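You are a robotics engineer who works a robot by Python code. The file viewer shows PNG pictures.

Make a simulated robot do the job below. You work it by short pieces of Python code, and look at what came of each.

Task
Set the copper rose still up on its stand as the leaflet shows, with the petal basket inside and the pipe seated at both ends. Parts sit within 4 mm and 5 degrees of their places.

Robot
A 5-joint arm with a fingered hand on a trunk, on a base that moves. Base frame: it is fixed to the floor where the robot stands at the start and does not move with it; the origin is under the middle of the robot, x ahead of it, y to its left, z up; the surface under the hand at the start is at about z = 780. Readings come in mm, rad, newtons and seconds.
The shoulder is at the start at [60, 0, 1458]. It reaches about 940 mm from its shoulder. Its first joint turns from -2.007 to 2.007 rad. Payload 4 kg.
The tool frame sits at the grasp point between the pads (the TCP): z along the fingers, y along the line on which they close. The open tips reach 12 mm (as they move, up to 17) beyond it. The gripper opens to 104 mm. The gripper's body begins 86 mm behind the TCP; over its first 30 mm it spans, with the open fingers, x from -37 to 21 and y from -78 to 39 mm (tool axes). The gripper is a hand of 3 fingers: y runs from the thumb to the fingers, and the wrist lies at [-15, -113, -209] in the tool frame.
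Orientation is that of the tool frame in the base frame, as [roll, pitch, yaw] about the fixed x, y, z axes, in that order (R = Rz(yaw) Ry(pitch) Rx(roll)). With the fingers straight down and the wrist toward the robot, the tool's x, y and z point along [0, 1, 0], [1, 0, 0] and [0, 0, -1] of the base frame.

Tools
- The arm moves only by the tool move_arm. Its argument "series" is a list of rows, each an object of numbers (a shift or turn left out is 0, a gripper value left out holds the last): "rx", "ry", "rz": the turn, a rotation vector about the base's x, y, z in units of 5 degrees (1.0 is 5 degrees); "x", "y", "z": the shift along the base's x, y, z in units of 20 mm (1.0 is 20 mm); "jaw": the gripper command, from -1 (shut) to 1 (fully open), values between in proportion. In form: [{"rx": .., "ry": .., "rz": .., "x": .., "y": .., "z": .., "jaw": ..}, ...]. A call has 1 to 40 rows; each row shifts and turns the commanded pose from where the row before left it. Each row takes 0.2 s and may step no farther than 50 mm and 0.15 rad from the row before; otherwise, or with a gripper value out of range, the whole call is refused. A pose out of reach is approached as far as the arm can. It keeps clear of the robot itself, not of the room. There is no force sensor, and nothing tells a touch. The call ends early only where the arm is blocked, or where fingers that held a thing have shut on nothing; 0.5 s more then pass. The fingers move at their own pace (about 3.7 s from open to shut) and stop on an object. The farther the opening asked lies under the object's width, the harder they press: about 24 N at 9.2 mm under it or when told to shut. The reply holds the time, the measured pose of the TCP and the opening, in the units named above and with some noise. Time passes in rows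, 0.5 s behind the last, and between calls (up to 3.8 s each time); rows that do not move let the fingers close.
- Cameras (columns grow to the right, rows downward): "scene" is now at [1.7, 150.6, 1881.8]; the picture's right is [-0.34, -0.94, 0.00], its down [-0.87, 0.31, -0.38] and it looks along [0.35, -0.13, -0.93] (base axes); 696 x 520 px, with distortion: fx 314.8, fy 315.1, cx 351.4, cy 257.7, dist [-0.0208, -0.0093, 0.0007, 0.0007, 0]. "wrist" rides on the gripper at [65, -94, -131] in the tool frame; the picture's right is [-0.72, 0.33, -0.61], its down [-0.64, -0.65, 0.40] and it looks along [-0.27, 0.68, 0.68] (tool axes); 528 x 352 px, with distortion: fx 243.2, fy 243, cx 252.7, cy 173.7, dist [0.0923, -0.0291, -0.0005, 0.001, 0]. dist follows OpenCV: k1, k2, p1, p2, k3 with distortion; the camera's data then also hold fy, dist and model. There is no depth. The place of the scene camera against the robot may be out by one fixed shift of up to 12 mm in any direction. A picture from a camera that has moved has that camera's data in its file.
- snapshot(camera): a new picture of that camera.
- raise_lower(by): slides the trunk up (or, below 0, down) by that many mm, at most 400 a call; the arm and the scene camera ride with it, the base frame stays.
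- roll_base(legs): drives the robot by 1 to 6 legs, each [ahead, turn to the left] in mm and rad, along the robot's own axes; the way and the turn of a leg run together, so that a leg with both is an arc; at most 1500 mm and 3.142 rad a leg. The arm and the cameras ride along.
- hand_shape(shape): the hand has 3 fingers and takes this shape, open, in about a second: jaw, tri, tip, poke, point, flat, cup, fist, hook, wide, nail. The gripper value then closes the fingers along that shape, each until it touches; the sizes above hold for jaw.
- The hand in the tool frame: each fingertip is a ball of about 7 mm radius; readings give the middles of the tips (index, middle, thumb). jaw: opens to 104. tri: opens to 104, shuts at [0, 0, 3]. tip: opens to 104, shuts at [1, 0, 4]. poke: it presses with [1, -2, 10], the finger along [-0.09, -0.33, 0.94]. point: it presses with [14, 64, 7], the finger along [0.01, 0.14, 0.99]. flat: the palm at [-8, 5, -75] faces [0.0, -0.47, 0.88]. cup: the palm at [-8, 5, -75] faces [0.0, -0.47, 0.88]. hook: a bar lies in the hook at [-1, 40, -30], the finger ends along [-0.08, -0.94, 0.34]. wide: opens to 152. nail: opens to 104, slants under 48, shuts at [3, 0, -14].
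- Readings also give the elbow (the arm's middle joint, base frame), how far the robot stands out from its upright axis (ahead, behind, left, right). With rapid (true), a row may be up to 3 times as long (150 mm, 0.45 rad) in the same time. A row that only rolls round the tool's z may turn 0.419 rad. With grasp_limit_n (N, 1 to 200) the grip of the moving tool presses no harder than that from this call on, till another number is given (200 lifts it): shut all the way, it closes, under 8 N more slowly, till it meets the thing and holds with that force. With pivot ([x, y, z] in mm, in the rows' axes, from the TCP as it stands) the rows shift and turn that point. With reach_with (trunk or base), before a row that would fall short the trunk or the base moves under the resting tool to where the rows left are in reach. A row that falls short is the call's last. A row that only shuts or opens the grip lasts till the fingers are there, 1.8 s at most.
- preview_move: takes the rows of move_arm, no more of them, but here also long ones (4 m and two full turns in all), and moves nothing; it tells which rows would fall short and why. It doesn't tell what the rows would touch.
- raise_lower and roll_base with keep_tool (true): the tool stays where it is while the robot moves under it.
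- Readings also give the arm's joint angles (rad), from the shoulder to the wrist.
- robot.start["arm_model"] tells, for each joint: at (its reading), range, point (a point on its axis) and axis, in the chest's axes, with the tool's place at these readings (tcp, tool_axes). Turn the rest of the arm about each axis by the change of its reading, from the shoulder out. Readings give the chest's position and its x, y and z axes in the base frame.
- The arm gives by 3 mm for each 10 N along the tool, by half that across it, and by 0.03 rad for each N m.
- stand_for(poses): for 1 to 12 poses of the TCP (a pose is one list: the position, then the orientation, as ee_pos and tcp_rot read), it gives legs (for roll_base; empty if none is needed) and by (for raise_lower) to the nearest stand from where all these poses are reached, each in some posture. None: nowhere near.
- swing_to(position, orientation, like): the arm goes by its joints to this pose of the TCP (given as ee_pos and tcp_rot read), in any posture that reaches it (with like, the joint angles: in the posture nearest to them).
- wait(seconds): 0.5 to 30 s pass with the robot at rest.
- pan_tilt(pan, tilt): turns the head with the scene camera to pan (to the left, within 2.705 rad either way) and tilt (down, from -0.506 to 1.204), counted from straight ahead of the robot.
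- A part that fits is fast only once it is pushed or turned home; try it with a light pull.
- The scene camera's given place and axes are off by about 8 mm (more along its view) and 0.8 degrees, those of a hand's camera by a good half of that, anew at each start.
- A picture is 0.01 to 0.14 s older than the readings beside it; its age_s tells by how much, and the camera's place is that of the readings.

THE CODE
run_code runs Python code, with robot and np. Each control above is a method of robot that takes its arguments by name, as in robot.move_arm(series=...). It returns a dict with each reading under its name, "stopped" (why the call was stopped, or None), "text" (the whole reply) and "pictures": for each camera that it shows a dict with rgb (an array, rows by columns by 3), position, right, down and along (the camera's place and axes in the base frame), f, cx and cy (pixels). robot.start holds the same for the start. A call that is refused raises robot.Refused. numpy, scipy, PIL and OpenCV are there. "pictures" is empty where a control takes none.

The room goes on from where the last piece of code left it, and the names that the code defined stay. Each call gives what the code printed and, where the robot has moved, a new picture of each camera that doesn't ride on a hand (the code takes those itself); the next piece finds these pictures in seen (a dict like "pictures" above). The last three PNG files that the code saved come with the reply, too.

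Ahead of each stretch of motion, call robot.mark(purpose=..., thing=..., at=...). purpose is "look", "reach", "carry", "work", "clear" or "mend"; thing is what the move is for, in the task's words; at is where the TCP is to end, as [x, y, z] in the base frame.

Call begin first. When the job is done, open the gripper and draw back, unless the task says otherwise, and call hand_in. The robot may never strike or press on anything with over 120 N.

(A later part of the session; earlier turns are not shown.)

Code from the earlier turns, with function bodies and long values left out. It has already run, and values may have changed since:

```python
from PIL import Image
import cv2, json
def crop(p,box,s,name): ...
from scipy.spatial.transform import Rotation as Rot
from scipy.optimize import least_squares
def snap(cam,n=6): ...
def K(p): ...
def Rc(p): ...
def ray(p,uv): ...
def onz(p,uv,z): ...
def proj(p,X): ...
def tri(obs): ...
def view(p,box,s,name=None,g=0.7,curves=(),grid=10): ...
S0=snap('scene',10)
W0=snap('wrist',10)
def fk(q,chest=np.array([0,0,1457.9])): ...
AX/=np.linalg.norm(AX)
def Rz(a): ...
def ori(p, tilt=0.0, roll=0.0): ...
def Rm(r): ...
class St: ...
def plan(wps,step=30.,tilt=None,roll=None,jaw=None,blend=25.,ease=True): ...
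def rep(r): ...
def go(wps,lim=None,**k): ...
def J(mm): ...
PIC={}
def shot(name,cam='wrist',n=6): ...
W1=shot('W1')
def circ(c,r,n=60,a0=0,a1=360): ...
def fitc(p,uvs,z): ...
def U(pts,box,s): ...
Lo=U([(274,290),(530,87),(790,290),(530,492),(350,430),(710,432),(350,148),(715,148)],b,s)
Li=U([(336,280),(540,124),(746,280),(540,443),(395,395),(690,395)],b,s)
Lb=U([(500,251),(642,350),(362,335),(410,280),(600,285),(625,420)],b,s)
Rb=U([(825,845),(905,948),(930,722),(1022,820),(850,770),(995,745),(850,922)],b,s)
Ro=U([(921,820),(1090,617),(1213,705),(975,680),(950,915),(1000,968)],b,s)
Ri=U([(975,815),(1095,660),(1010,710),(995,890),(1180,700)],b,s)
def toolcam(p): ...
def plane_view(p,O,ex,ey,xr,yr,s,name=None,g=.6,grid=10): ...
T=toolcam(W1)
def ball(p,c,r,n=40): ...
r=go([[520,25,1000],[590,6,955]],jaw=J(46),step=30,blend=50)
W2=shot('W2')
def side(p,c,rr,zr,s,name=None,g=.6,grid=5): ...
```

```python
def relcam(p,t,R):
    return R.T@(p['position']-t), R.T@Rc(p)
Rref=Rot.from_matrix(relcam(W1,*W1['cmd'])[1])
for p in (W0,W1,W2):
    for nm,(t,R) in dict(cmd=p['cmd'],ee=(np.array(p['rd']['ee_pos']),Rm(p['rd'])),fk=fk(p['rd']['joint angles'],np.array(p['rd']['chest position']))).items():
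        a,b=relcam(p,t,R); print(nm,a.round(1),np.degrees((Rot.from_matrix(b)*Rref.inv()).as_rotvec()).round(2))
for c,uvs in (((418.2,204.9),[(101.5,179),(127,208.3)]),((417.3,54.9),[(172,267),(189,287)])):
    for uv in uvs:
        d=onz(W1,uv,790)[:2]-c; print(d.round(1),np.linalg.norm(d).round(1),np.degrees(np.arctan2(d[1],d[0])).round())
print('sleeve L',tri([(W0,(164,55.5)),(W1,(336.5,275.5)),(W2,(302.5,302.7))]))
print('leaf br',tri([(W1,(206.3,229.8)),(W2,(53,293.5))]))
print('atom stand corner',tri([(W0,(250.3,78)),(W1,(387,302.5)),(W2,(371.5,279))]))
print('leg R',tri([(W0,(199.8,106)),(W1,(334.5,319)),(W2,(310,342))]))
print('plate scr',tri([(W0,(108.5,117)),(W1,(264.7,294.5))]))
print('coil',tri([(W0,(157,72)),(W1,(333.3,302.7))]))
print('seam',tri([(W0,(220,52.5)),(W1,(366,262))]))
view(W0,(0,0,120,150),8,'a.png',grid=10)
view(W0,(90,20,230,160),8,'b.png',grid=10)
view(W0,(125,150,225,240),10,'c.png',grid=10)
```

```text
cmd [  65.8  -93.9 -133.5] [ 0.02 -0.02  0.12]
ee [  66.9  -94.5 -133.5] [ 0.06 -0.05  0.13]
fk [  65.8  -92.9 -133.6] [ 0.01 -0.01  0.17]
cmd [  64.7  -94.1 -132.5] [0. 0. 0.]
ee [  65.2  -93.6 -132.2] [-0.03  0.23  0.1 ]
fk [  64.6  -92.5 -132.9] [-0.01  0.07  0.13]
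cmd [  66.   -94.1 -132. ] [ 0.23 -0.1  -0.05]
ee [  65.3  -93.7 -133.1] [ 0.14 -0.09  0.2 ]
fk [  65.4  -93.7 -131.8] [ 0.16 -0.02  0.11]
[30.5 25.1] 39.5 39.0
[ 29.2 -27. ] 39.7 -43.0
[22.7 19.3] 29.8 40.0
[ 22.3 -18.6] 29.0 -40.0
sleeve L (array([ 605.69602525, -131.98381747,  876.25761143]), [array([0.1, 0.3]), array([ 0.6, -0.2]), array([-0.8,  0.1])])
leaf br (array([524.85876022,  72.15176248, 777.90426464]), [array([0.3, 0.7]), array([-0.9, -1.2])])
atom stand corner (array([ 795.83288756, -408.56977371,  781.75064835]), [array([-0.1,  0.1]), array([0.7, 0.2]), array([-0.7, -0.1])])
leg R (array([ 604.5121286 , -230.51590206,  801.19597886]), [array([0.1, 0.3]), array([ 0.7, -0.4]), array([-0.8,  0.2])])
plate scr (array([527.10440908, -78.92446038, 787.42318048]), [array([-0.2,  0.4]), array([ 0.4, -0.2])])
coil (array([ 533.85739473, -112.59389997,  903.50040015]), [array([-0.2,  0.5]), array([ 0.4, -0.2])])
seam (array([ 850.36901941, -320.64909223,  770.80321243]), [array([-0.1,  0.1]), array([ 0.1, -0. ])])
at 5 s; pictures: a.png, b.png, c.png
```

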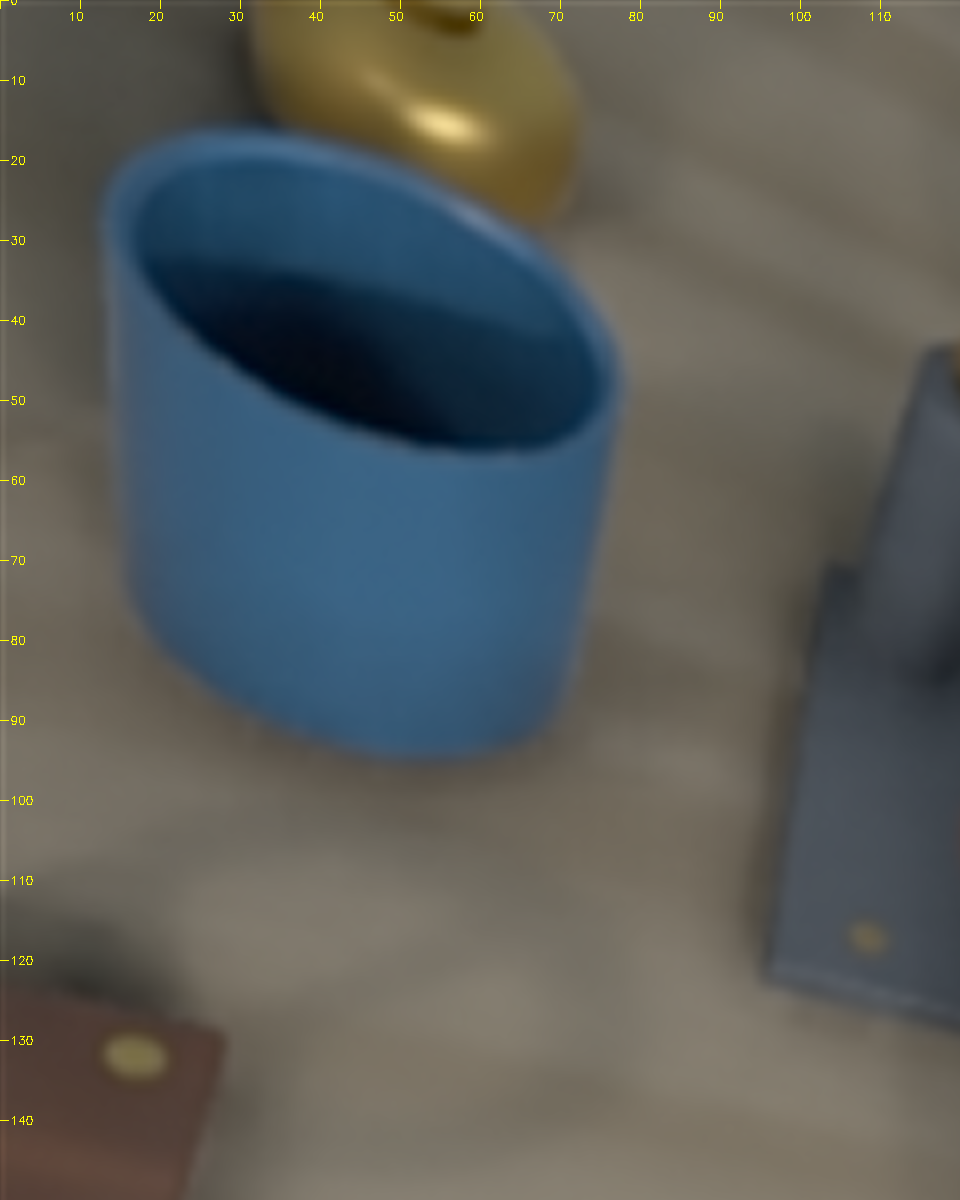

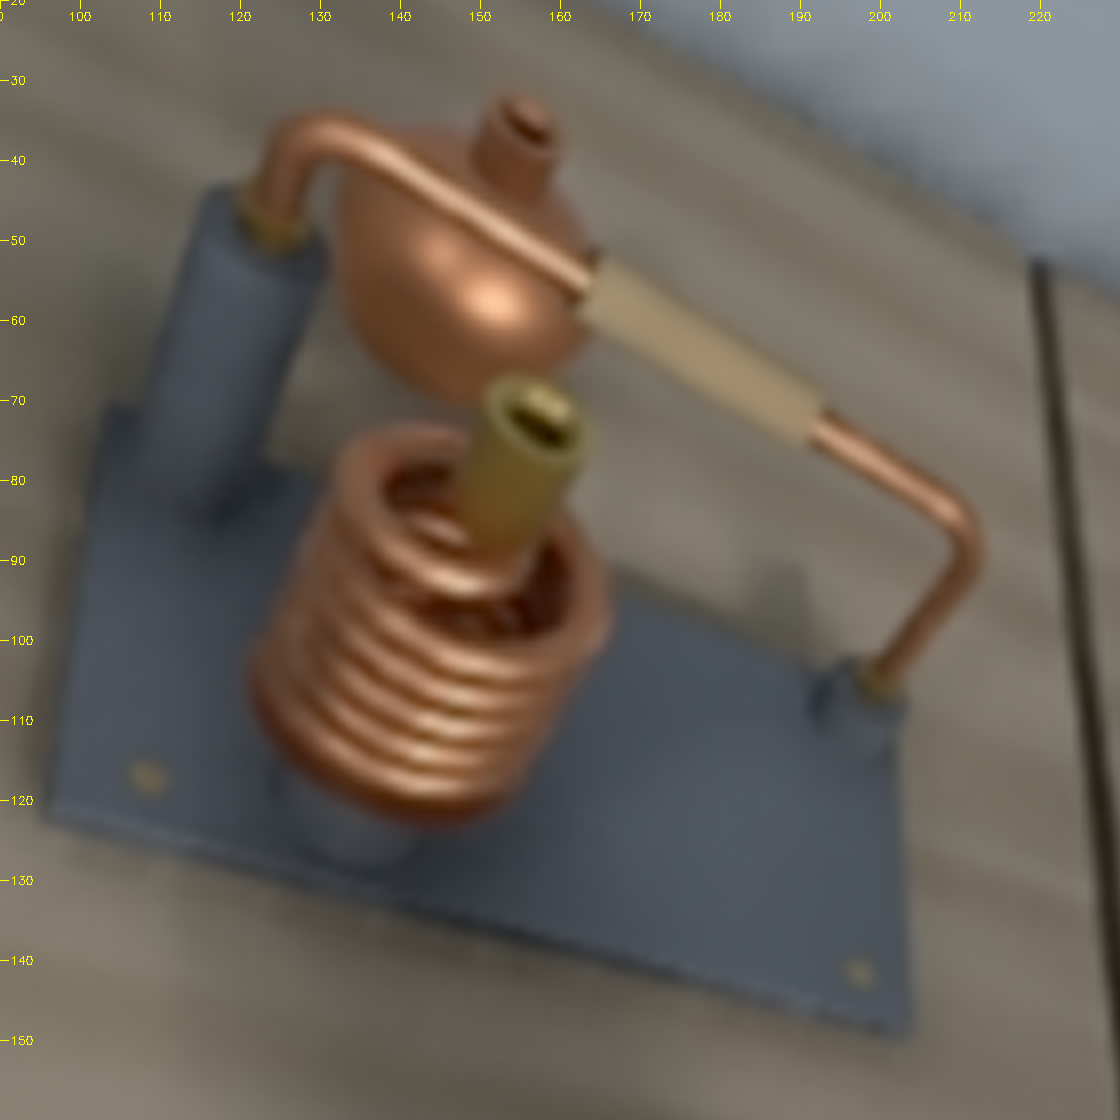

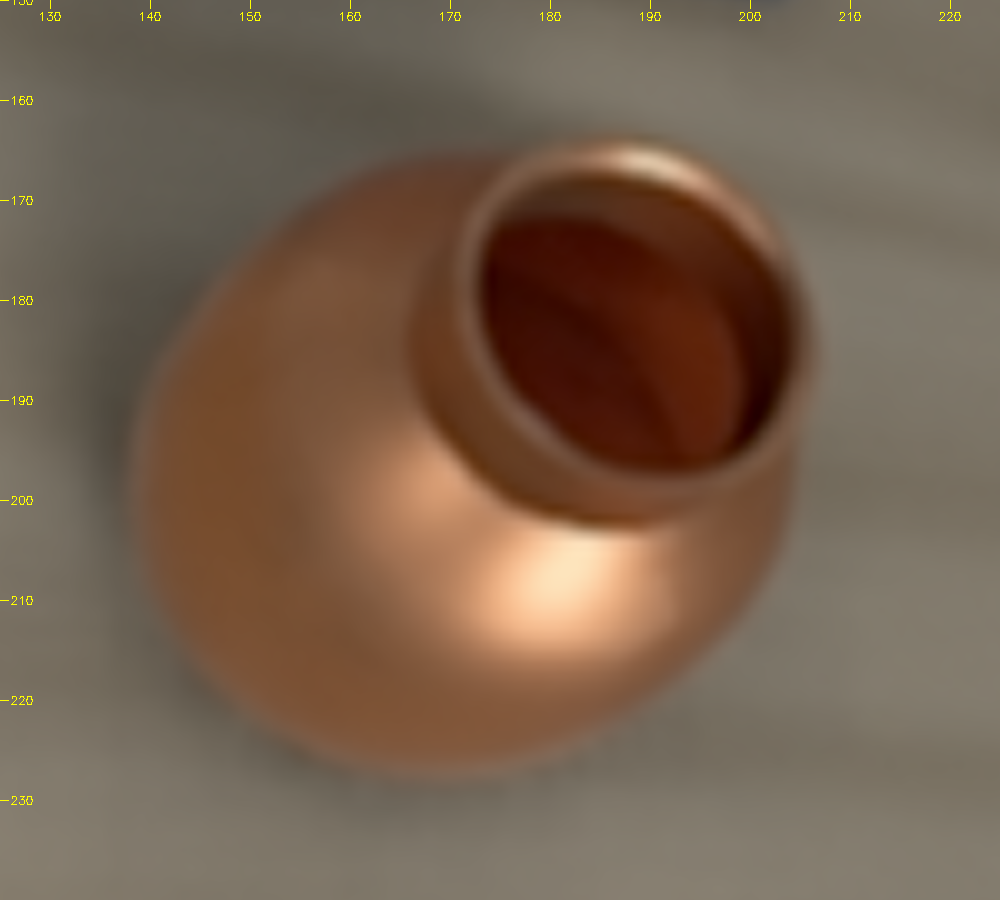

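```python
def dens(prof,n=12):
    prof=np.array(prof,float)
    if len(prof)==1: return prof
    return np.vstack([np.linspace(a,b,n,endpoint=False) for a,b in zip(prof[:-1],prof[1:])]+[prof[-1:]])
def sil0(p,uv,c,prof):
    d=ray(p,uv); o=p['position']; t=(c[2]+prof[:,1][None,:]-o[2])/d[:,2:3]
    X=o[0]+t*d[:,0:1]-c[0]; Y=o[1]+t*d[:,1:2]-c[1]
    return (np.hypot(X,Y)-prof[:,0][None,:]).min(1)
def sil(p,uv,c,prof):
    uv=np.array(uv,float); prof=dens(prof); f=sil0(p,uv,c,prof)
    g=np.hypot(sil0(p,uv+[.2,0],c,prof)-f,sil0(p,uv+[0,.2],c,prof)-f)/.2
    return f/np.maximum(g,1e-3)
def lathe(c,prof,n=48): return np.vstack([circ((c[0],c[1],c[2]+z),r,n) for r,z in prof])
b0o=U([(102,220),(240,128),(420,170),(560,270),(628,380),(600,530),(567,690),(430,759),(250,717),(128,610),(112,420)],(0,0),8)
b0i=U([(134,240),(250,158),(430,205),(597,385),(480,452),(290,405)],(0,0),8)
b2o=U([(360,65),(450,102),(270,92),(160,162),(60,320),(100,215),(90,410),(180,449),(330,437),(440,395),(498,295)],(115,230),5.2)
b2i=U([(203,260),(355,80),(250,130),(235,370),(335,420),(440,370),(490,270)],(115,230),5.2)
def f(x):
    c=(x[0],x[1],x[2]); pr=[(x[3]-1,0),(x[3],2),(x[3],x[4])]
    return np.r_[sil(W0,b0o,c,pr),sil(W2,b2o,c,pr),sil(W0,b0i,c,[(x[5],x[4])]),sil(W2,b2i,c,[(x[5],x[4])])]
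s=least_squares(f,[570,-5,780,29,70,26]); print('bucket',s.x.round(1),s.fun.round(1))
po=U([(130,490),(175,345),(290,215),(450,150),(795,470),(735,620),(600,730),(440,777),(270,725),(165,615)],(125,150),10)
pi=U([(476,275),(600,172),(740,225),(795,360),(680,473),(540,415)],(125,150),10)
pr_=U([(457,270),(615,140),(765,215),(817,350),(690,494),(530,432)],(125,150),10)
pn=U([(408,340),(470,465),(620,532),(435,250)],(125,150),10)
for z in (850,860,870,880): print(z,fitc(W0,pi,z),fitc(W0,pr_,z),fitc(W0,pn,z-14),fitc(W0,po[[0,1,7,8,9]],z-60),fitc(W0,po[[2,3,4,5]],z-40))
bu2=U([(238,490),(280,345),(380,255),(500,220),(620,262),(705,350),(740,470),(705,595),(600,680),(480,712),(340,665),(265,580)],(170,160),14)
bu0=U([(250,10),(275,85),(320,130),(582,130),(565,190),(555,50),(530,222)],(0,0),8)
def f(x):
    c=(x[0],x[1],780); pr=[(x[2]-2,0),(x[2],3),(x[2],x[3]),(x[2]-6,x[3]+6),(7,x[3]+9)]
    return np.r_[sil(W0,bu0,c,pr),sil(W2,bu2,c,pr),proj(W2,(x[0],x[1],780+x[4]))-(216,185.3),proj(W2,(x[0],x[1],780+x[5]))-(213.6,187.5),sil(W2,U([(512,385),(560,468),(610,476)],(170,160),14),c,[(x[7],x[6])]),sil(W0,U([(460,35),(400,12)],(0,0),8),c,[(x[7],x[6])])]
s=least_squares(f,[685,5,24,18,40,34,27,7]); print('burner',s.x.round(1),s.fun.round(1))
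print('table back',onz(W2,(214,118),780),onz(W2,(255,157),780),onz(W0,(220,52.5),780))
# leaflet plane
bl=onz(W1,(21.5,15),779); br=onz(W1,(206.3,229.8),779); print(bl,br)
ex=(br-bl)/np.linalg.norm(br-bl); 
for a in (28,30,32):
    up=np.array([np.sin(np.radians(a))*-ex[1],np.sin(np.radians(a))*ex[0],np.cos(np.radians(a))]); print(a,br+297*up,proj(W2,br+297*up))
a=30;up=np.array([np.sin(np.radians(a))*-ex[1],np.sin(np.radians(a))*ex[0],np.cos(np.radians(a))])
LEAF=(bl,ex,up)
plane_view(W2,bl,ex,-up,(280,430),(-280,-80),6,'a.png',g=1,grid=500)
plane_view(W1,bl,ex,-up,(200,430),(-110,0),6,'b.png',g=1,grid=500)
```

```text
bucket [567.2  -1.9 786.4  29.1  71.9  26.1] [ 1.6  0.3  0.  -1.1 -0.5 -0.8 -1.2  0.4  1.3  1.8  1.5  0.6  0.7  0.2 -1.8 -1.5 -2.2 -1.  -0.2 -0.5  1.3  1.2  1.4 -1.3 -1.9 -1.3  0.5  1.5 -1.6  0.8  0.2
 -1.1  0.4  1.1  1.4]
850 [ 406.3 -178.4  850.    24.     0.5] [ 407.3 -178.9  850.    27.8    0.3] [ 406.1 -177.6  836.    27.7    0.2] [ 399.6 -171.7  790.    44.9    0.1] [ 406.5 -177.8  810.    45.9    0. ]
860 [ 401.3 -173.6  860.    23.2    0.5] [ 402.3 -174.1  860.    26.9    0.3] [ 401.3 -173.1  846.    26.9    0.2] [ 395.7 -167.9  800.    43.7    0.1] [ 402.1 -173.6  820.    44.6    0. ]
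870 [ 396.3 -168.8  870.    22.4    0.5] [ 397.3 -169.3  870.    26.     0.3] [ 396.6 -168.5  856.    26.     0.2] [ 391.7 -164.1  810.    42.4    0.1] [ 397.7 -169.4  830.    43.3    0. ]
880 [ 391.4 -164.1  880.    21.7    0.4] [ 392.3 -164.5  880.    25.     0.3] [ 391.8 -164.   866.    25.1    0.2] [ 387.7 -160.3  820.    41.2    0.1] [ 393.3 -165.2  840.    41.9    0. ]
burner [695.9   6.9  23.2  22.8  43.7  36.6  23.9   5.8] [ 2.4 -0.5 -2.1 -0.4 -1.5 -1.1 -0.8 -0.1 -0.   0.2 -0.1 -0.   0.3  0.4  0.8  1.3  0.3  0.   0.  -0.1 -0.1 -0.3 -0.4 -0.5 -0.7  2.  -0.7 -0.1]
table back [845.26324525  63.88585519 780.        ] [841.4924287  -41.82790512 780.        ] [ 836.6610818 -313.9944779  780.       ]
[528.79829491 496.13077161 779.        ] [524.65065408  73.59279239 779.        ]
28 [ 664.07699123   72.22418082 1041.23543508] [297.96733115  14.29201884]
30 [ 673.1435003    72.1351838  1036.20954492] [294.86485809  17.98717996]
32 [ 682.0290937    72.04796264 1030.87028456] [291.71934997  21.72624061]
at 5 s; pictures: a.png, b.png
```

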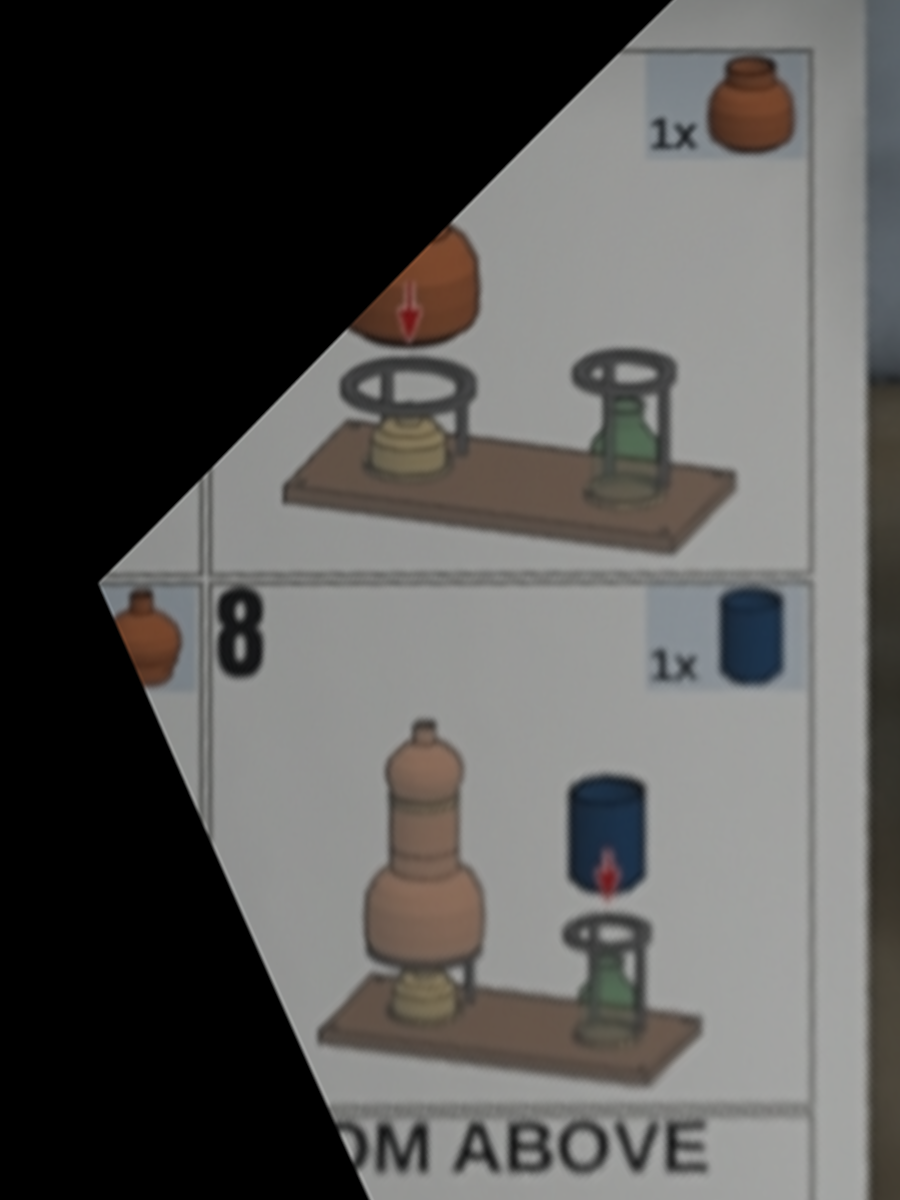

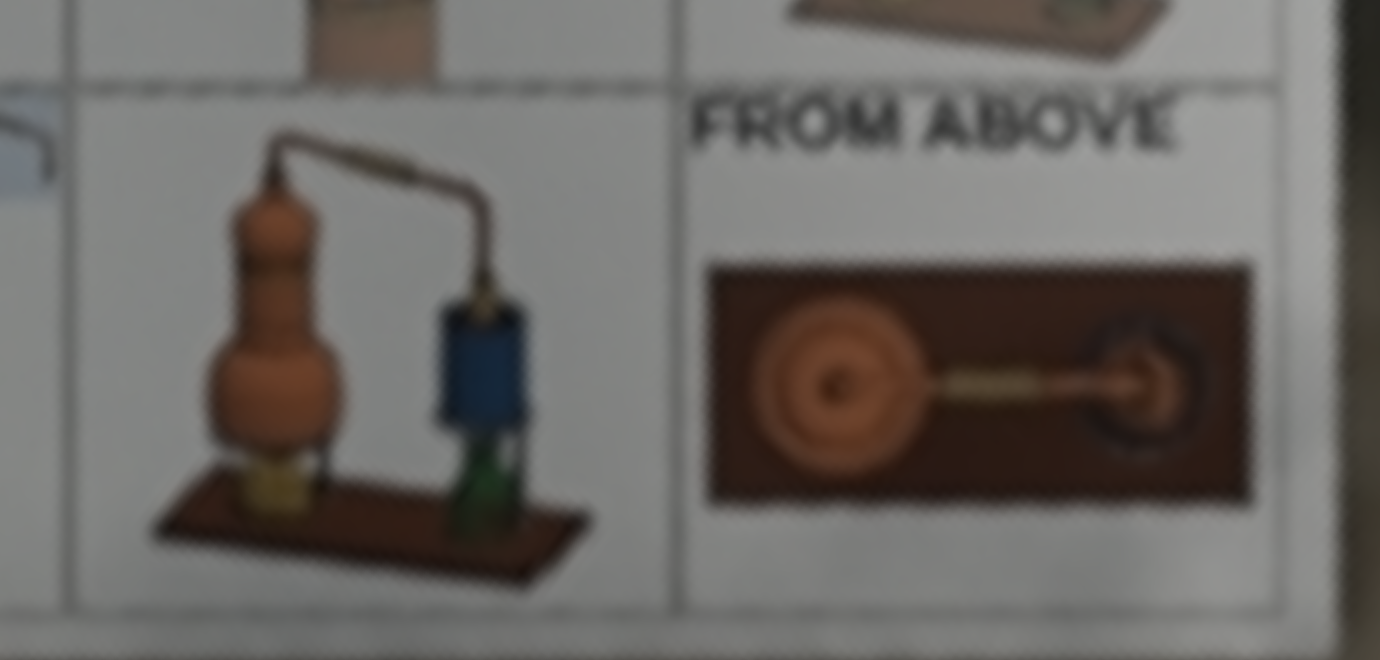

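```python
CAMp=np.mean([relcam(p,*p['cmd'])[0] for p in (W0,W1,W2)],0); CAMR=Rot.from_matrix([relcam(p,*p['cmd'])[1] for p in (W0,W1,W2)]).mean().as_matrix()
CAMp=np.array([65.3,-94.0,-132.4])
def setcam(p,t,R):
    q=dict(p); q['position']=np.array(t); q['right'],q['down'],q['along']=R.T; return q
def tc(p,x=np.zeros(6)): return setcam(p,CAMp+x[:3],Rot.from_rotvec(x[3:6]).as_matrix()@CAMR)
T=tc(W2); a=view(T,(225,160,295,220),10,None,grid=5,curves=[ball(T,c,7) for c in W2['rd']['fingertips']],g=.55)
b=view(T,(195,235,265,295),10,None,grid=5,curves=[ball(T,c,7) for c in W2['rd']['fingertips']],g=.55)
T=tc(W1); c_=view(T,(235,135,305,195),10,None,grid=5,curves=[ball(T,c,7) for c in W1['rd']['fingertips']],g=.55)
T=tc(W0); d=view(T,(175,280,245,340),10,None,grid=5,curves=[ball(T,c,7) for c in W1['rd']['fingertips']],g=.55)
Image.fromarray(np.vstack([np.hstack([a,b]),np.hstack([c_,d])])).save('a.png')
```

```text
at 5 s; pictures: a.png
```

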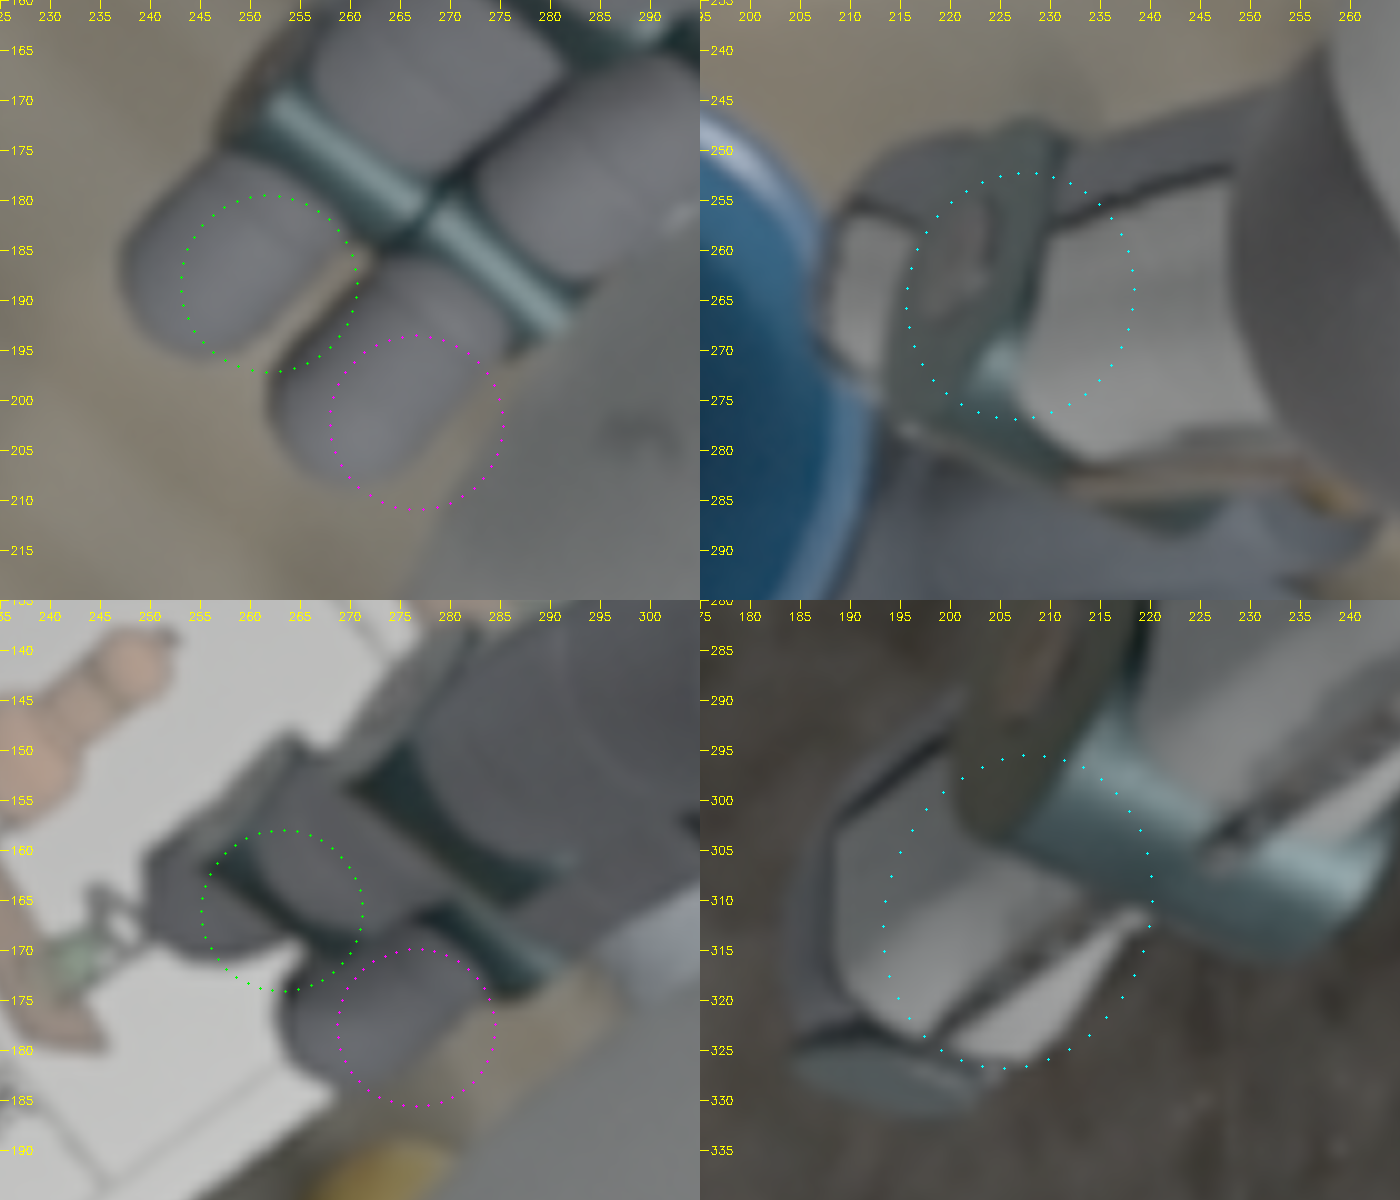

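```python
class BA:
    def __init__(s): s.v={}; s.pr={}; s.f={}
    def var(s,n,x,sig=None):
        s.v[n]=np.atleast_1d(np.array(x,float)); s.pr[n]=(s.v[n].copy(),np.ones(len(s.v[n]))*(200. if sig is None else np.array(sig)))
    def add(s,key,deps,fn): s.f[key]=(deps,fn)
    def res(s,key): d,fn=s.f[key]; return np.atleast_1d(fn(*[s.v[n] for n in d]))
    def solve(s,it=6):
        names=list(s.v); off={}; k=0
        for n in names: off[n]=k; k+=len(s.v[n])
        for _ in range(it):
            H=np.zeros((k,k)); g=np.zeros(k)
            for n in names:
                m,sg=s.pr[n]; i=np.arange(off[n],off[n]+len(m)); H[i,i]+=1/sg**2; g[i]+=(s.v[n]-m)/sg**2
            for key,(d,fn) in s.f.items():
                a=[s.v[n].copy() for n in d]; r=np.atleast_1d(fn(*a)); Jc=[]; idx=[]
                for j,n in enumerate(d):
                    for m in range(len(a[j])):
                        a[j][m]+=1e-2; Jc.append((np.atleast_1d(fn(*a))-r)/1e-2); a[j][m]-=1e-2; idx.append(off[n]+m)
                Jc=np.array(Jc).T; w=1/np.sqrt(1+(r/2)**2)
                H[np.ix_(idx,idx)]+=Jc.T@(Jc*w[:,None]); g[idx]+=Jc.T@(r*w)
            dx=-np.linalg.solve(H,g)
            for n in names: s.v[n]+=dx[off[n]:off[n]+len(s.v[n])]
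        sd=np.sqrt(np.diag(np.linalg.inv(H))); s.sd={n:sd[off[n]:off[n]+len(s.v[n])] for n in names}
    def show(s,names=None,bad=2.0):
        for n in (names or s.v): print(n,s.v[n].round(2),'+-',s.sd[n].round(1))
        for k in s.f:
            r=s.res(k)
            if np.sqrt((r**2).mean())>bad: print('  BAD',k,r.round(1))
B=BA(); D=np.pi/180
def rv(x): return cv2.Rodrigues(np.array(x,float)*D)[0]
B.var('mw',np.zeros(6),[3,3,3,.3,.3,.3]); B.var('ms',np.zeros(6),[9,9,12,.6,.6,.6]); B.var('zt',780,1.5)
def toolpose(p,free=True):
    R=Rc(p)@CAMR.T; R=Rot.from_matrix(R).as_matrix(); 
    Rs=[R,Rm(p['rd'])]+([p['cmd'][1]] if free else []); w=np.array([.45,.25,.3][:len(Rs)]); w/=w.sum()
    Rb=Rot.from_matrix(Rs).mean(w).as_matrix()
    ts=[p['position']-Rb@CAMp,np.array(p['rd']['ee_pos'])]+([p['cmd'][0]] if free else [])
    return w@np.array(ts),Rb
def reg(n,free=True):
    p=PIC[n]
    if n[0]=='W': p['tool']=toolpose(p,free); B.var(n,np.zeros(6),[.5,.5,.5,.1,.1,.1])
    else: B.var(n,np.zeros(6),[.7,.7,.7,.08,.08,.08])
def tool(n,e=None):
    e=B.v[n] if e is None else e; t,R=PIC[n]['tool']; return t+e[:3],rv(e[3:])@R
def cam(n,m=None,e=None):
    p=PIC[n]; e=B.v[n] if e is None else e
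    if n[0]=='W':
        m=B.v['mw'] if m is None else m; t,R=tool(n,e)
        return setcam(p,t+R@(CAMp+m[:3]),R@rv(m[3:])@CAMR)
    m=B.v['ms'] if m is None else m
    return setcam(p,p['position']+Rc(p)@m[:3]+e[:3],rv(e[3:])@Rc(p)@rv(m[3:]))
def tcam(n,m=None):
    m=B.v['mw'] if m is None else m; return setcam(PIC[n],CAMp+m[:3],rv(m[3:])@CAMR)
def mn(n): return 'mw' if n[0]=='W' else 'ms'
def opt(key,n,uv,deps,fn,sg=.5): B.add((key,n),[mn(n),n]+deps,lambda m,e,*a:(proj(cam(n,m,e),fn(*a))-uv)/sg)
def pt(name,obs,sg=.5,ontable=None):
    if name not in B.v:
        n,uv=list(obs.items())[0]; B.var(name,onz(cam(n),uv,800))
    for n,uv in obs.items(): opt(name,n,np.array(uv,float),[name],lambda x:x,sg)
    if ontable is not None: B.add((name,'z'),[name,'zt'],lambda x,z:(x[2]-z[0]-ontable[0])/ontable[1])
def osil(key,n,uv,deps,fn,sg=1.): B.add((key,n),[mn(n),n]+deps,lambda m,e,*a:sil(cam(n,m,e),uv,*fn(*a))/sg)
def otip(n,i,uv,sg=.5): B.add(('tip',n,i),['mw'],lambda m:(proj(tcam(n,m),PIC[n]['rd']['fingertips'][i])-uv)/np.array(sg))
for n in('W0','W1','W2','S0'): reg(n)
otip('W2',0,(245.8,187.3));otip('W2',1,(260.5,200.3));otip('W1',0,(257.2,163.9));otip('W1',1,(270.5,176.3));otip('W2',2,(219.2,263.3),[1,2]);otip('W1',2,(198.5,310),[1,3])
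pt('sleeveL',dict(W0=(164,55.7),W1=(336.5,275.5),W2=(302.5,302.7)))
pt('leafbr',dict(W1=(206.3,229.8),W2=(53,293.5),S0=(323,243.6)),ontable=(1,1.5))
pt('leafbl',dict(W1=(21.5,15),S0=(214,276.8)),ontable=(1,1.5))
pt('atc',dict(W0=(250.3,78),W1=(387,302.5),W2=(371.5,279),S0=(409.7,158.3)),ontable=(2,1.5))
pt('legR',dict(W0=(199.8,106),W1=(334.5,319),W2=(310,342)),sg=.8)
pt('ps1',dict(W0=(108.5,117.1),W1=(264.7,294.5),S0=(360,231)),sg=.35)
pt('ps2',dict(W0=(197.5,141.6),S0=(395,219.7)),sg=.35)
B.add('psz',['ps1','ps2'],lambda a,b:(a[2]-b[2])/.1)
pt('coiltop',dict(W0=(157,72),W1=(333.3,302.7),S0=(368.8,210.5)))
pt('headtop',dict(W0=(155.8,35.8),S0=(358.5,186.3)))
pt('sA',dict(W1=(100,154.7),S0=(278.5,270)));pt('sB',dict(W1=(9,194.2),S0=(285.3,295.4)),sg=.35);pt('sD',dict(W0=(17,132.1),S0=(343,250)),sg=.35)
B.var('zb',791,5)
for k in('sA','sB','sD'): B.add((k,'zb'),[k,'zb'],lambda a,z:(a[2]-z[0]-.5)/.3)
B.var('L',[418,205]);B.var('Rr',[417,55]);B.var('Ld',[57,43.5,35,27]);B.var('Rd',[86,33,25,24])
osil('Lb','W1',Lb,['L','Ld','zb'],lambda c,d,z:((*c,z[0]),[(d[3],1.5)]))
osil('Lo','W1',Lo,['L','Ld','zb'],lambda c,d,z:((*c,z[0]),[(d[1],d[0]-4),(d[1],d[0])]))
osil('Li','W1',Li,['L','Ld','zb'],lambda c,d,z:((*c,z[0]),[(d[2],d[0])]))
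osil('Rb','W1',Rb,['Rr','Rd','zb'],lambda c,d,z:((*c,z[0]),[(d[3],1.5)]))
osil('Ro','W1',Ro,['Rr','Rd','zb'],lambda c,d,z:((*c,z[0]),[(d[1],d[0]-4),(d[1],d[0])]))
osil('Ri','W1',Ri,['Rr','Rd','zb'],lambda c,d,z:((*c,z[0]),[(d[2],d[0])]))
B.var('buck0',[567,-2]);B.var('buckd',[29,78,26,6])
for n,o,i in(('W0',b0o,b0i),('W2',b2o,b2i)):
    osil('bo',n,o,['buck0','buckd','zt'],lambda c,d,z:((*c,z[0]),[(d[0],d[3]),(d[0],d[1])]))
    osil('bi',n,i,['buck0','buckd','zt'],lambda c,d,z:((*c,z[0]),[(d[2],d[1])]))
B.var('burn0',[695,7]);B.var('burnd',[23.5,19,30,36,43,7],[1,1.5,2,2,2,1.5])
def burnprof(d): return [(d[0]-1,0),(d[0],2),(d[0],d[1]),(d[0]-6,d[2]-3),(d[5],d[2])]
for n,o in(('W0',bu0),('W2',bu2)): osil('burn',n,o,['burn0','burnd','zt'],lambda c,d,z:((*c,z[0]),burnprof(d)),1.3)
opt('wick','W2',np.array((216,185.3)),['burn0','burnd','zt'],lambda c,d,z:(*c,z[0]+d[4]))
opt('wickb','W2',np.array((213.6,187.7)),['burn0','burnd','zt'],lambda c,d,z:(*c,z[0]+d[3]))
osil('neck','W2',U([(512,385),(560,468),(610,476),(524,345)],(170,160),14),['burn0','burnd','zt'],lambda c,d,z:((*c,z[0]),[(d[5],d[2]),(d[5],d[3])]))
B.solve(8);B.show(bad=1.3)
```

```text
mw [-3.23  1.77 -1.97 -0.06 -0.02  0.6 ] +- [0.6 0.8 0.9 0.2 0.1 0.1]
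ms [ 4.59  1.03 -4.06  0.7   0.32 -0.1 ] +- [6.2 6.4 4.  0.3 0.3 0.2]
zt [779.89] +- [1.2]
W0 [ 0.16 -0.19  0.05 -0.01 -0.01 -0.02] +- [0.5 0.5 0.5 0.1 0.1 0.1]
W1 [ 0.02 -0.03  0.06 -0.03  0.    0.  ] +- [0.5 0.5 0.5 0.1 0.1 0.1]
W2 [-0.17  0.23 -0.08  0.04  0.   -0.04] +- [0.5 0.5 0.5 0.1 0.1 0.1]
S0 [-0.02 -0.02  0.01 -0.01 -0.01 -0.  ] +- [0.7 0.7 0.7 0.1 0.1 0.1]
sleeveL [ 607.87 -140.73  875.05] +- [1.4 1.3 1.5]
leafbr [526.54  67.63 780.93] +- [1.1 0.8 1.6]
leafbl [534.58 490.01 780.72] +- [2.1 2.3 1.9]
atc [ 795.58 -420.35  781.57] +- [2.8 2.8 1.7]
legR [ 605.45 -239.99  799.78] +- [2.  2.5 2.6]
ps1 [528.86 -86.7  786.12] +- [1.8 1.1 2.3]
ps2 [ 526.74 -236.66  786.12] +- [2.1 1.8 2.3]
coiltop [ 536.13 -120.87  902.92] +- [1.8 1.2 1.8]
headtop [ 689.81 -139.2   841.91] +- [5.3 1.8 4.3]
sA [474.44 256.7  789.32] +- [2.1 1.5 3.4]
sB [371.73 257.71 789.32] +- [1.4 1.4 3.4]
sD [469.85   3.3  789.31] +- [2.1 1.  3.4]
zb [788.82] +- [3.4]
L [421.89 200.36] +- [1.9 1.1]
Rr [419.49  49.77] +- [1.6 1.2]
Ld [58.32 43.61 35.22 27.58] +- [2.9 0.7 0.6 0.7]
Rd [88.35 33.37 25.37 24.46] +- [1.9 0.6 0.6 0.5]
buck0 [570.64  -8.28] +- [1.2 0.8]
buckd [29.7  75.4  26.83  4.4 ] +- [0.3 1.5 0.3 2.1]
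burn0 [700.41   0.07] +- [1.5 0.9]
burnd [23.95 19.66 29.45 34.7  42.02  7.98] +- [0.5 1.2 1.7 1.2 1.2 0.8]
at 5 s; pictures: none, as the robot has not moved
```

```python
rows,st=plan([[700,0,880],[700,0,815]]); print(robot.preview_move(series=rows)['text'])
robot.mark(purpose='reach',thing='burner',at=[700,0,818])
r=robot.hand_shape(shape='tip'); print(r['fingertips'],r['finger_gap'])
r=go([[685,0,890],[700,0,850]],jaw=J(34),step=20,blend=30)
print(r['fingertips'])
W3=shot('W3'); reg('W3')
c=(*B.v['burn0'],B.v['zt'][0]); d=B.v['burnd']
view(W3,(0,0,528,352),2.7,'a.png',grid=20)
view(cam('W3'),(160,160,300,290),9,'b.png',curves=[lathe(c,[(d[0],2),(d[0],d[1])]),lathe(c,[(d[5],d[2]),(d[5],d[3]),(2.5,d[4])],24)])
```

```text
every row is in reach
fingertips at the last pose, as now bent (base frame): [[730.0, 5.0, 811.0], [730.0, -12.0, 811.0], [669.0, 1.0, 812.0]]
[[1.5, 57.7, 3.3], [-9.7, -3.7, -41.5], [-0.2, -58.6, 0.5]] 90.5
t 8.7 stop None cmd [700.   0. 850.] ee [700.1, 1.0, 849.7] fk [699.2   0.7 850.6] gap 31.0 dR [ 0.    0.15 -0.13] q [0.023, 1.77, 0.0, 0.876, 0.0, -0.147, 0.003] chest [-0.5, 0.1, 1458.0]
[[-0.2, 24.2, 4.2], [-8.7, -4.0, -48.3], [-0.2, -24.9, 3.0]]
at 9 s; pictures: scene, a.png, b.png
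```

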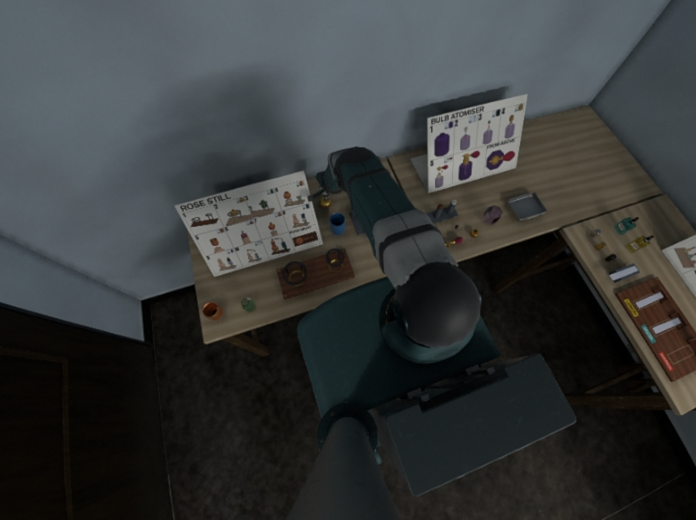

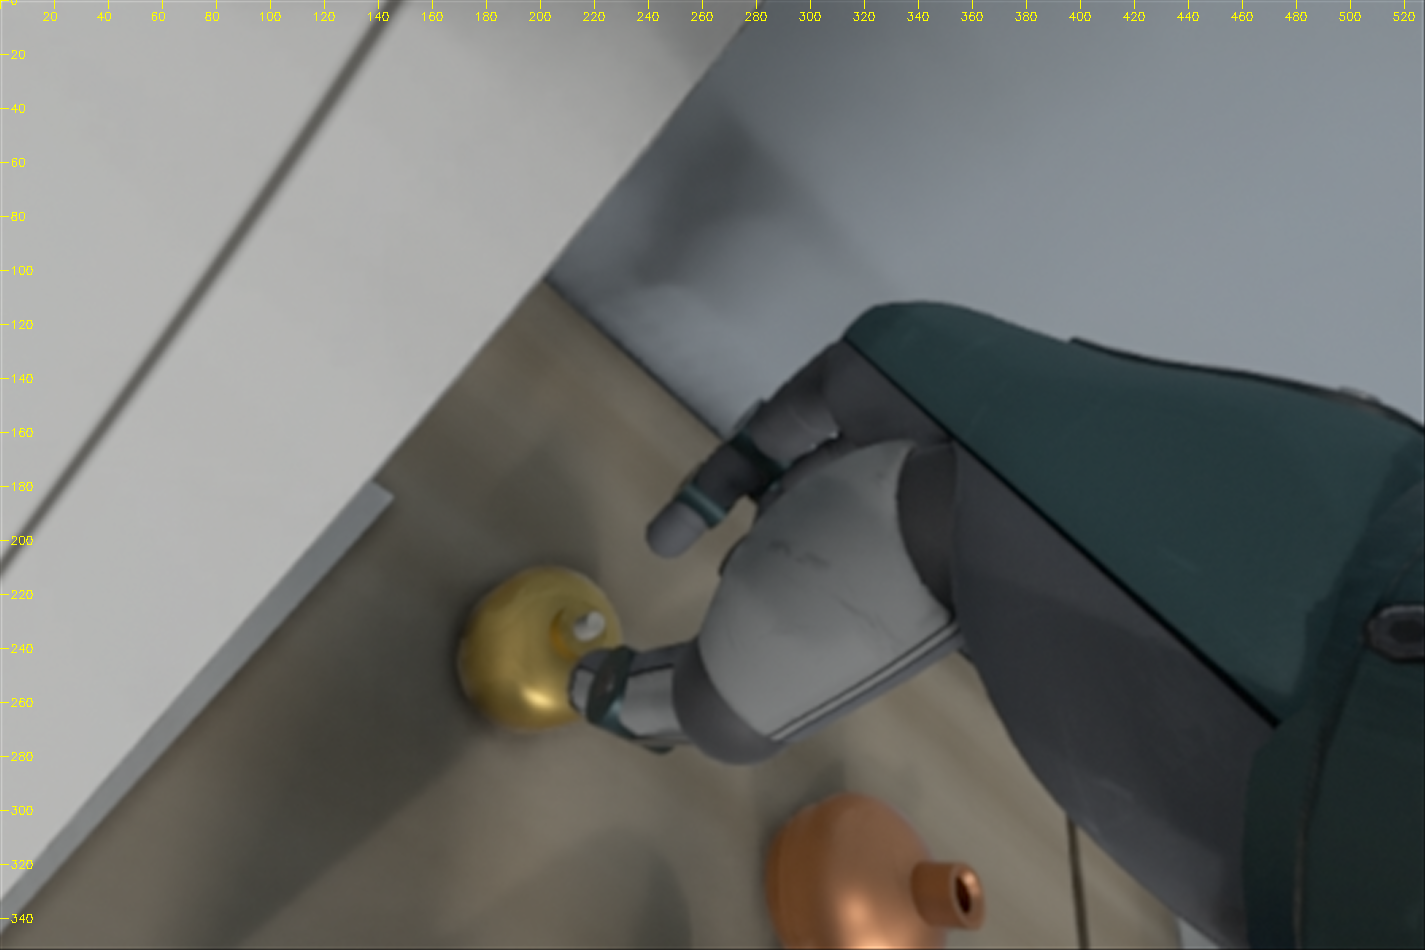

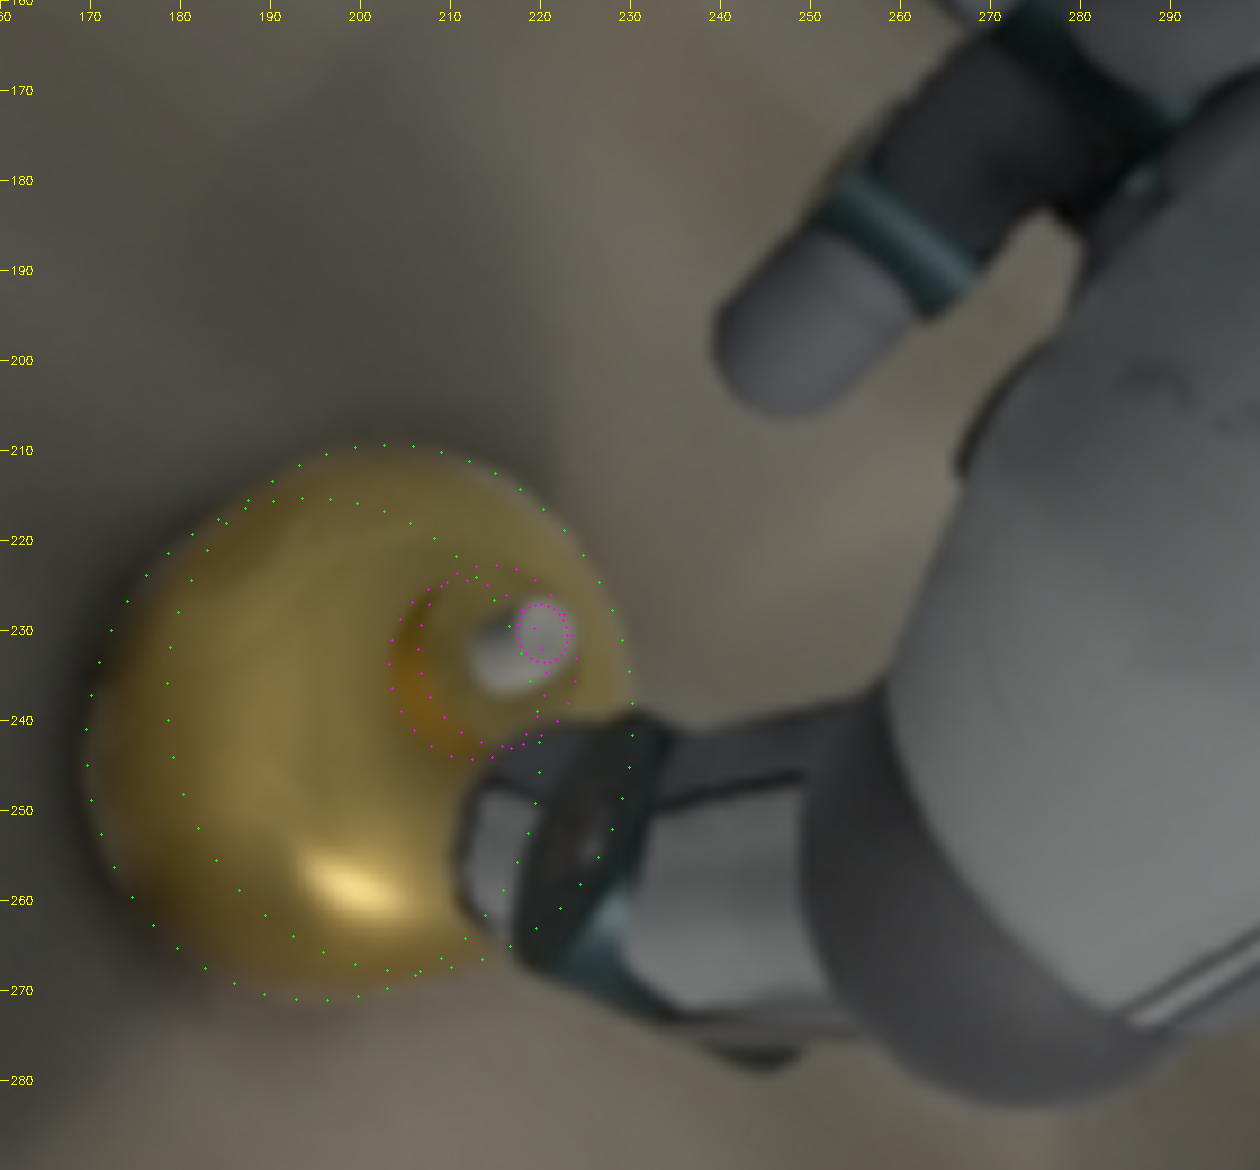

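```python
otip('W3',0,(248,197.9))
b=(160,160);s=9
osil('burn','W3',U([(82,760),(105,635),(180,560),(280,478),(390,441),(500,470),(595,570),(630,670),(470,958),(330,1003),(200,965),(112,875)],b,s),['burn0','burnd','zt'],lambda c,d,z:((*c,z[0]),burnprof(d)),1.)
opt('wick','W3',U((543,630),b,s),['burn0','burnd','zt'],lambda c,d,z:(*c,z[0]+d[4]))
opt('wickb','W3',U((505,660),b,s),['burn0','burnd','zt'],lambda c,d,z:(*c,z[0]+d[3]))
osil('neck','W3',U([(388,670),(405,620),(425,742)],b,s),['burn0','burnd','zt'],lambda c,d,z:((*c,z[0]),[(d[5],d[2]),(d[5],d[3])]))
pt('headtop',dict(W3=(357.8,331.5)),sg=.7)
pt('lf8',dict(W1=(247.5,116.3),W2=(34.5,44.8)),sg=.8)
pt('lfc',dict(W1=(230,201.7),W2=(79.5,238.3)),sg=.6)
pt('lfd',dict(W1=(212.5,215),W2=(53.3,267.8)),sg=.6)
pt('lfe',dict(W1=(251.5,138.8),W2=(69.5,102)),sg=.8)
pt('lff',dict(W1=(262.3,110),W2=(65,22.5)),sg=.8)
B.solve(5);B.show(['mw','zt','burn0','burnd','headtop','lf8','lfc','lfd','lfe','lff','leafbr','leafbl','W3'],bad=1.3)
P=np.array([B.v[k] for k in('lf8','lfc','lfd','lfe','lff','leafbr','leafbl')]); LC=P.mean(0); LN=np.linalg.svd(P-LC)[2][2]; LN*=np.sign(LN[2]); print(LN,np.degrees(np.arcsin(LN[2])),(P-LC)@LN)
def level(roll):
    # tilt that keeps the closing axis level
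    y=Rot.from_rotvec(AX*roll).as_matrix()@np.array([1,0,0.]); return -np.arctan2(y[2],y[0])
for roll in (0,-.2,-.35,-.5,.2,.35):
    p=np.array([700,0,817.]); R=ori(p,level(roll),roll); cp=p+R@(CAMp+B.v['mw'][:3]); print(roll,round(level(roll),3),cp.round(),((cp-LC)@LN).round(1),R[:,1].round(2),R[:,2].round(2))
print((cam('W3')['position']-LC)@LN)
S3=shot('S3','scene'); reg('S3'); view(cam('S3'),(285,150,365,220),14,'a.png',curves=[[cam('W3')['position']]],grid=5)
```

```text
mw [-3.24  1.36 -1.43 -0.26 -0.09  0.57] +- [0.5 0.7 0.8 0.1 0.1 0.1]
zt [780.56] +- [1.2]
burn0 [700.31  -0.08] +- [1.  0.7]
burnd [23.84 20.28 29.31 35.   42.13  7.85] +- [0.3 1.  1.5 0.9 0.8 0.7]
headtop [ 688.2  -138.7   844.24] +- [1.1 1.2 1.2]
lf8 [-1524.74   -88.23  2453.56] +- [128.4  16.2  91.3]
lfc [560.08  81.05 838.35] +- [1.2 0.7 2.6]
lfd [540.2   81.18 804.73] +- [1.1 0.7 2.6]
lfe [ 446.92  144.88 1051.21] +- [1.2 1.1 1. ]
lff [-1255.52   -10.6   2123.63] +- [145.5  14.2  90.5]
leafbr [527.35  67.31 781.47] +- [0.9 0.7 1.6]
leafbl [534.99 490.39 781.47] +- [1.9 2.1 1.8]
W3 [ 0.11 -0.1   0.07 -0.   -0.    0.  ] +- [0.5 0.4 0.5 0.1 0.1 0.1]
  BAD ('lf8', 'W1') [-2.6 -4. ]
  BAD ('lf8', 'W2') [225.7  37.9]
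  BAD ('lfe', 'W1') [  0.6 -14.3]
  BAD ('lfe', 'W2') [-1.7 94.8]
  BAD ('lff', 'W1') [-2.1 -3.8]
  BAD ('lff', 'W2') [207.3  56. ]
[0.5941815  0.10434431 0.79753408] 52.89526574031709 [ 38.15801969   6.39412022 -32.21352683 115.58261549 -56.90871872 -59.85184313 -11.16066672]
0 -0.0 [609.  64. 951.] 123.3 [ 1.   -0.02  0.  ] [ 0.  0. -1.]
-0.2 0.01 [597.  63. 942.] 109.4 [ 0.99  0.15 -0.  ] [ 0.02 -0.12 -0.99]
-0.35 0.03 [587.  61. 934.] 96.7 [ 0.96  0.27 -0.  ] [ 0.06 -0.21 -0.98]
-0.5 0.064 [576.  57. 925.] 82.0 [ 0.92  0.39 -0.  ] [ 0.12 -0.29 -0.95]
0.2 0.01 [618.  62. 957.] 133.7 [ 0.98 -0.19 -0.  ] [ 0.02  0.12 -0.99]
0.35 0.03 [622.  59. 961.] 138.8 [ 0.95 -0.31 -0.  ] [ 0.07  0.2  -0.98]
150.19634948610155
at 9 s; pictures: a.png
```

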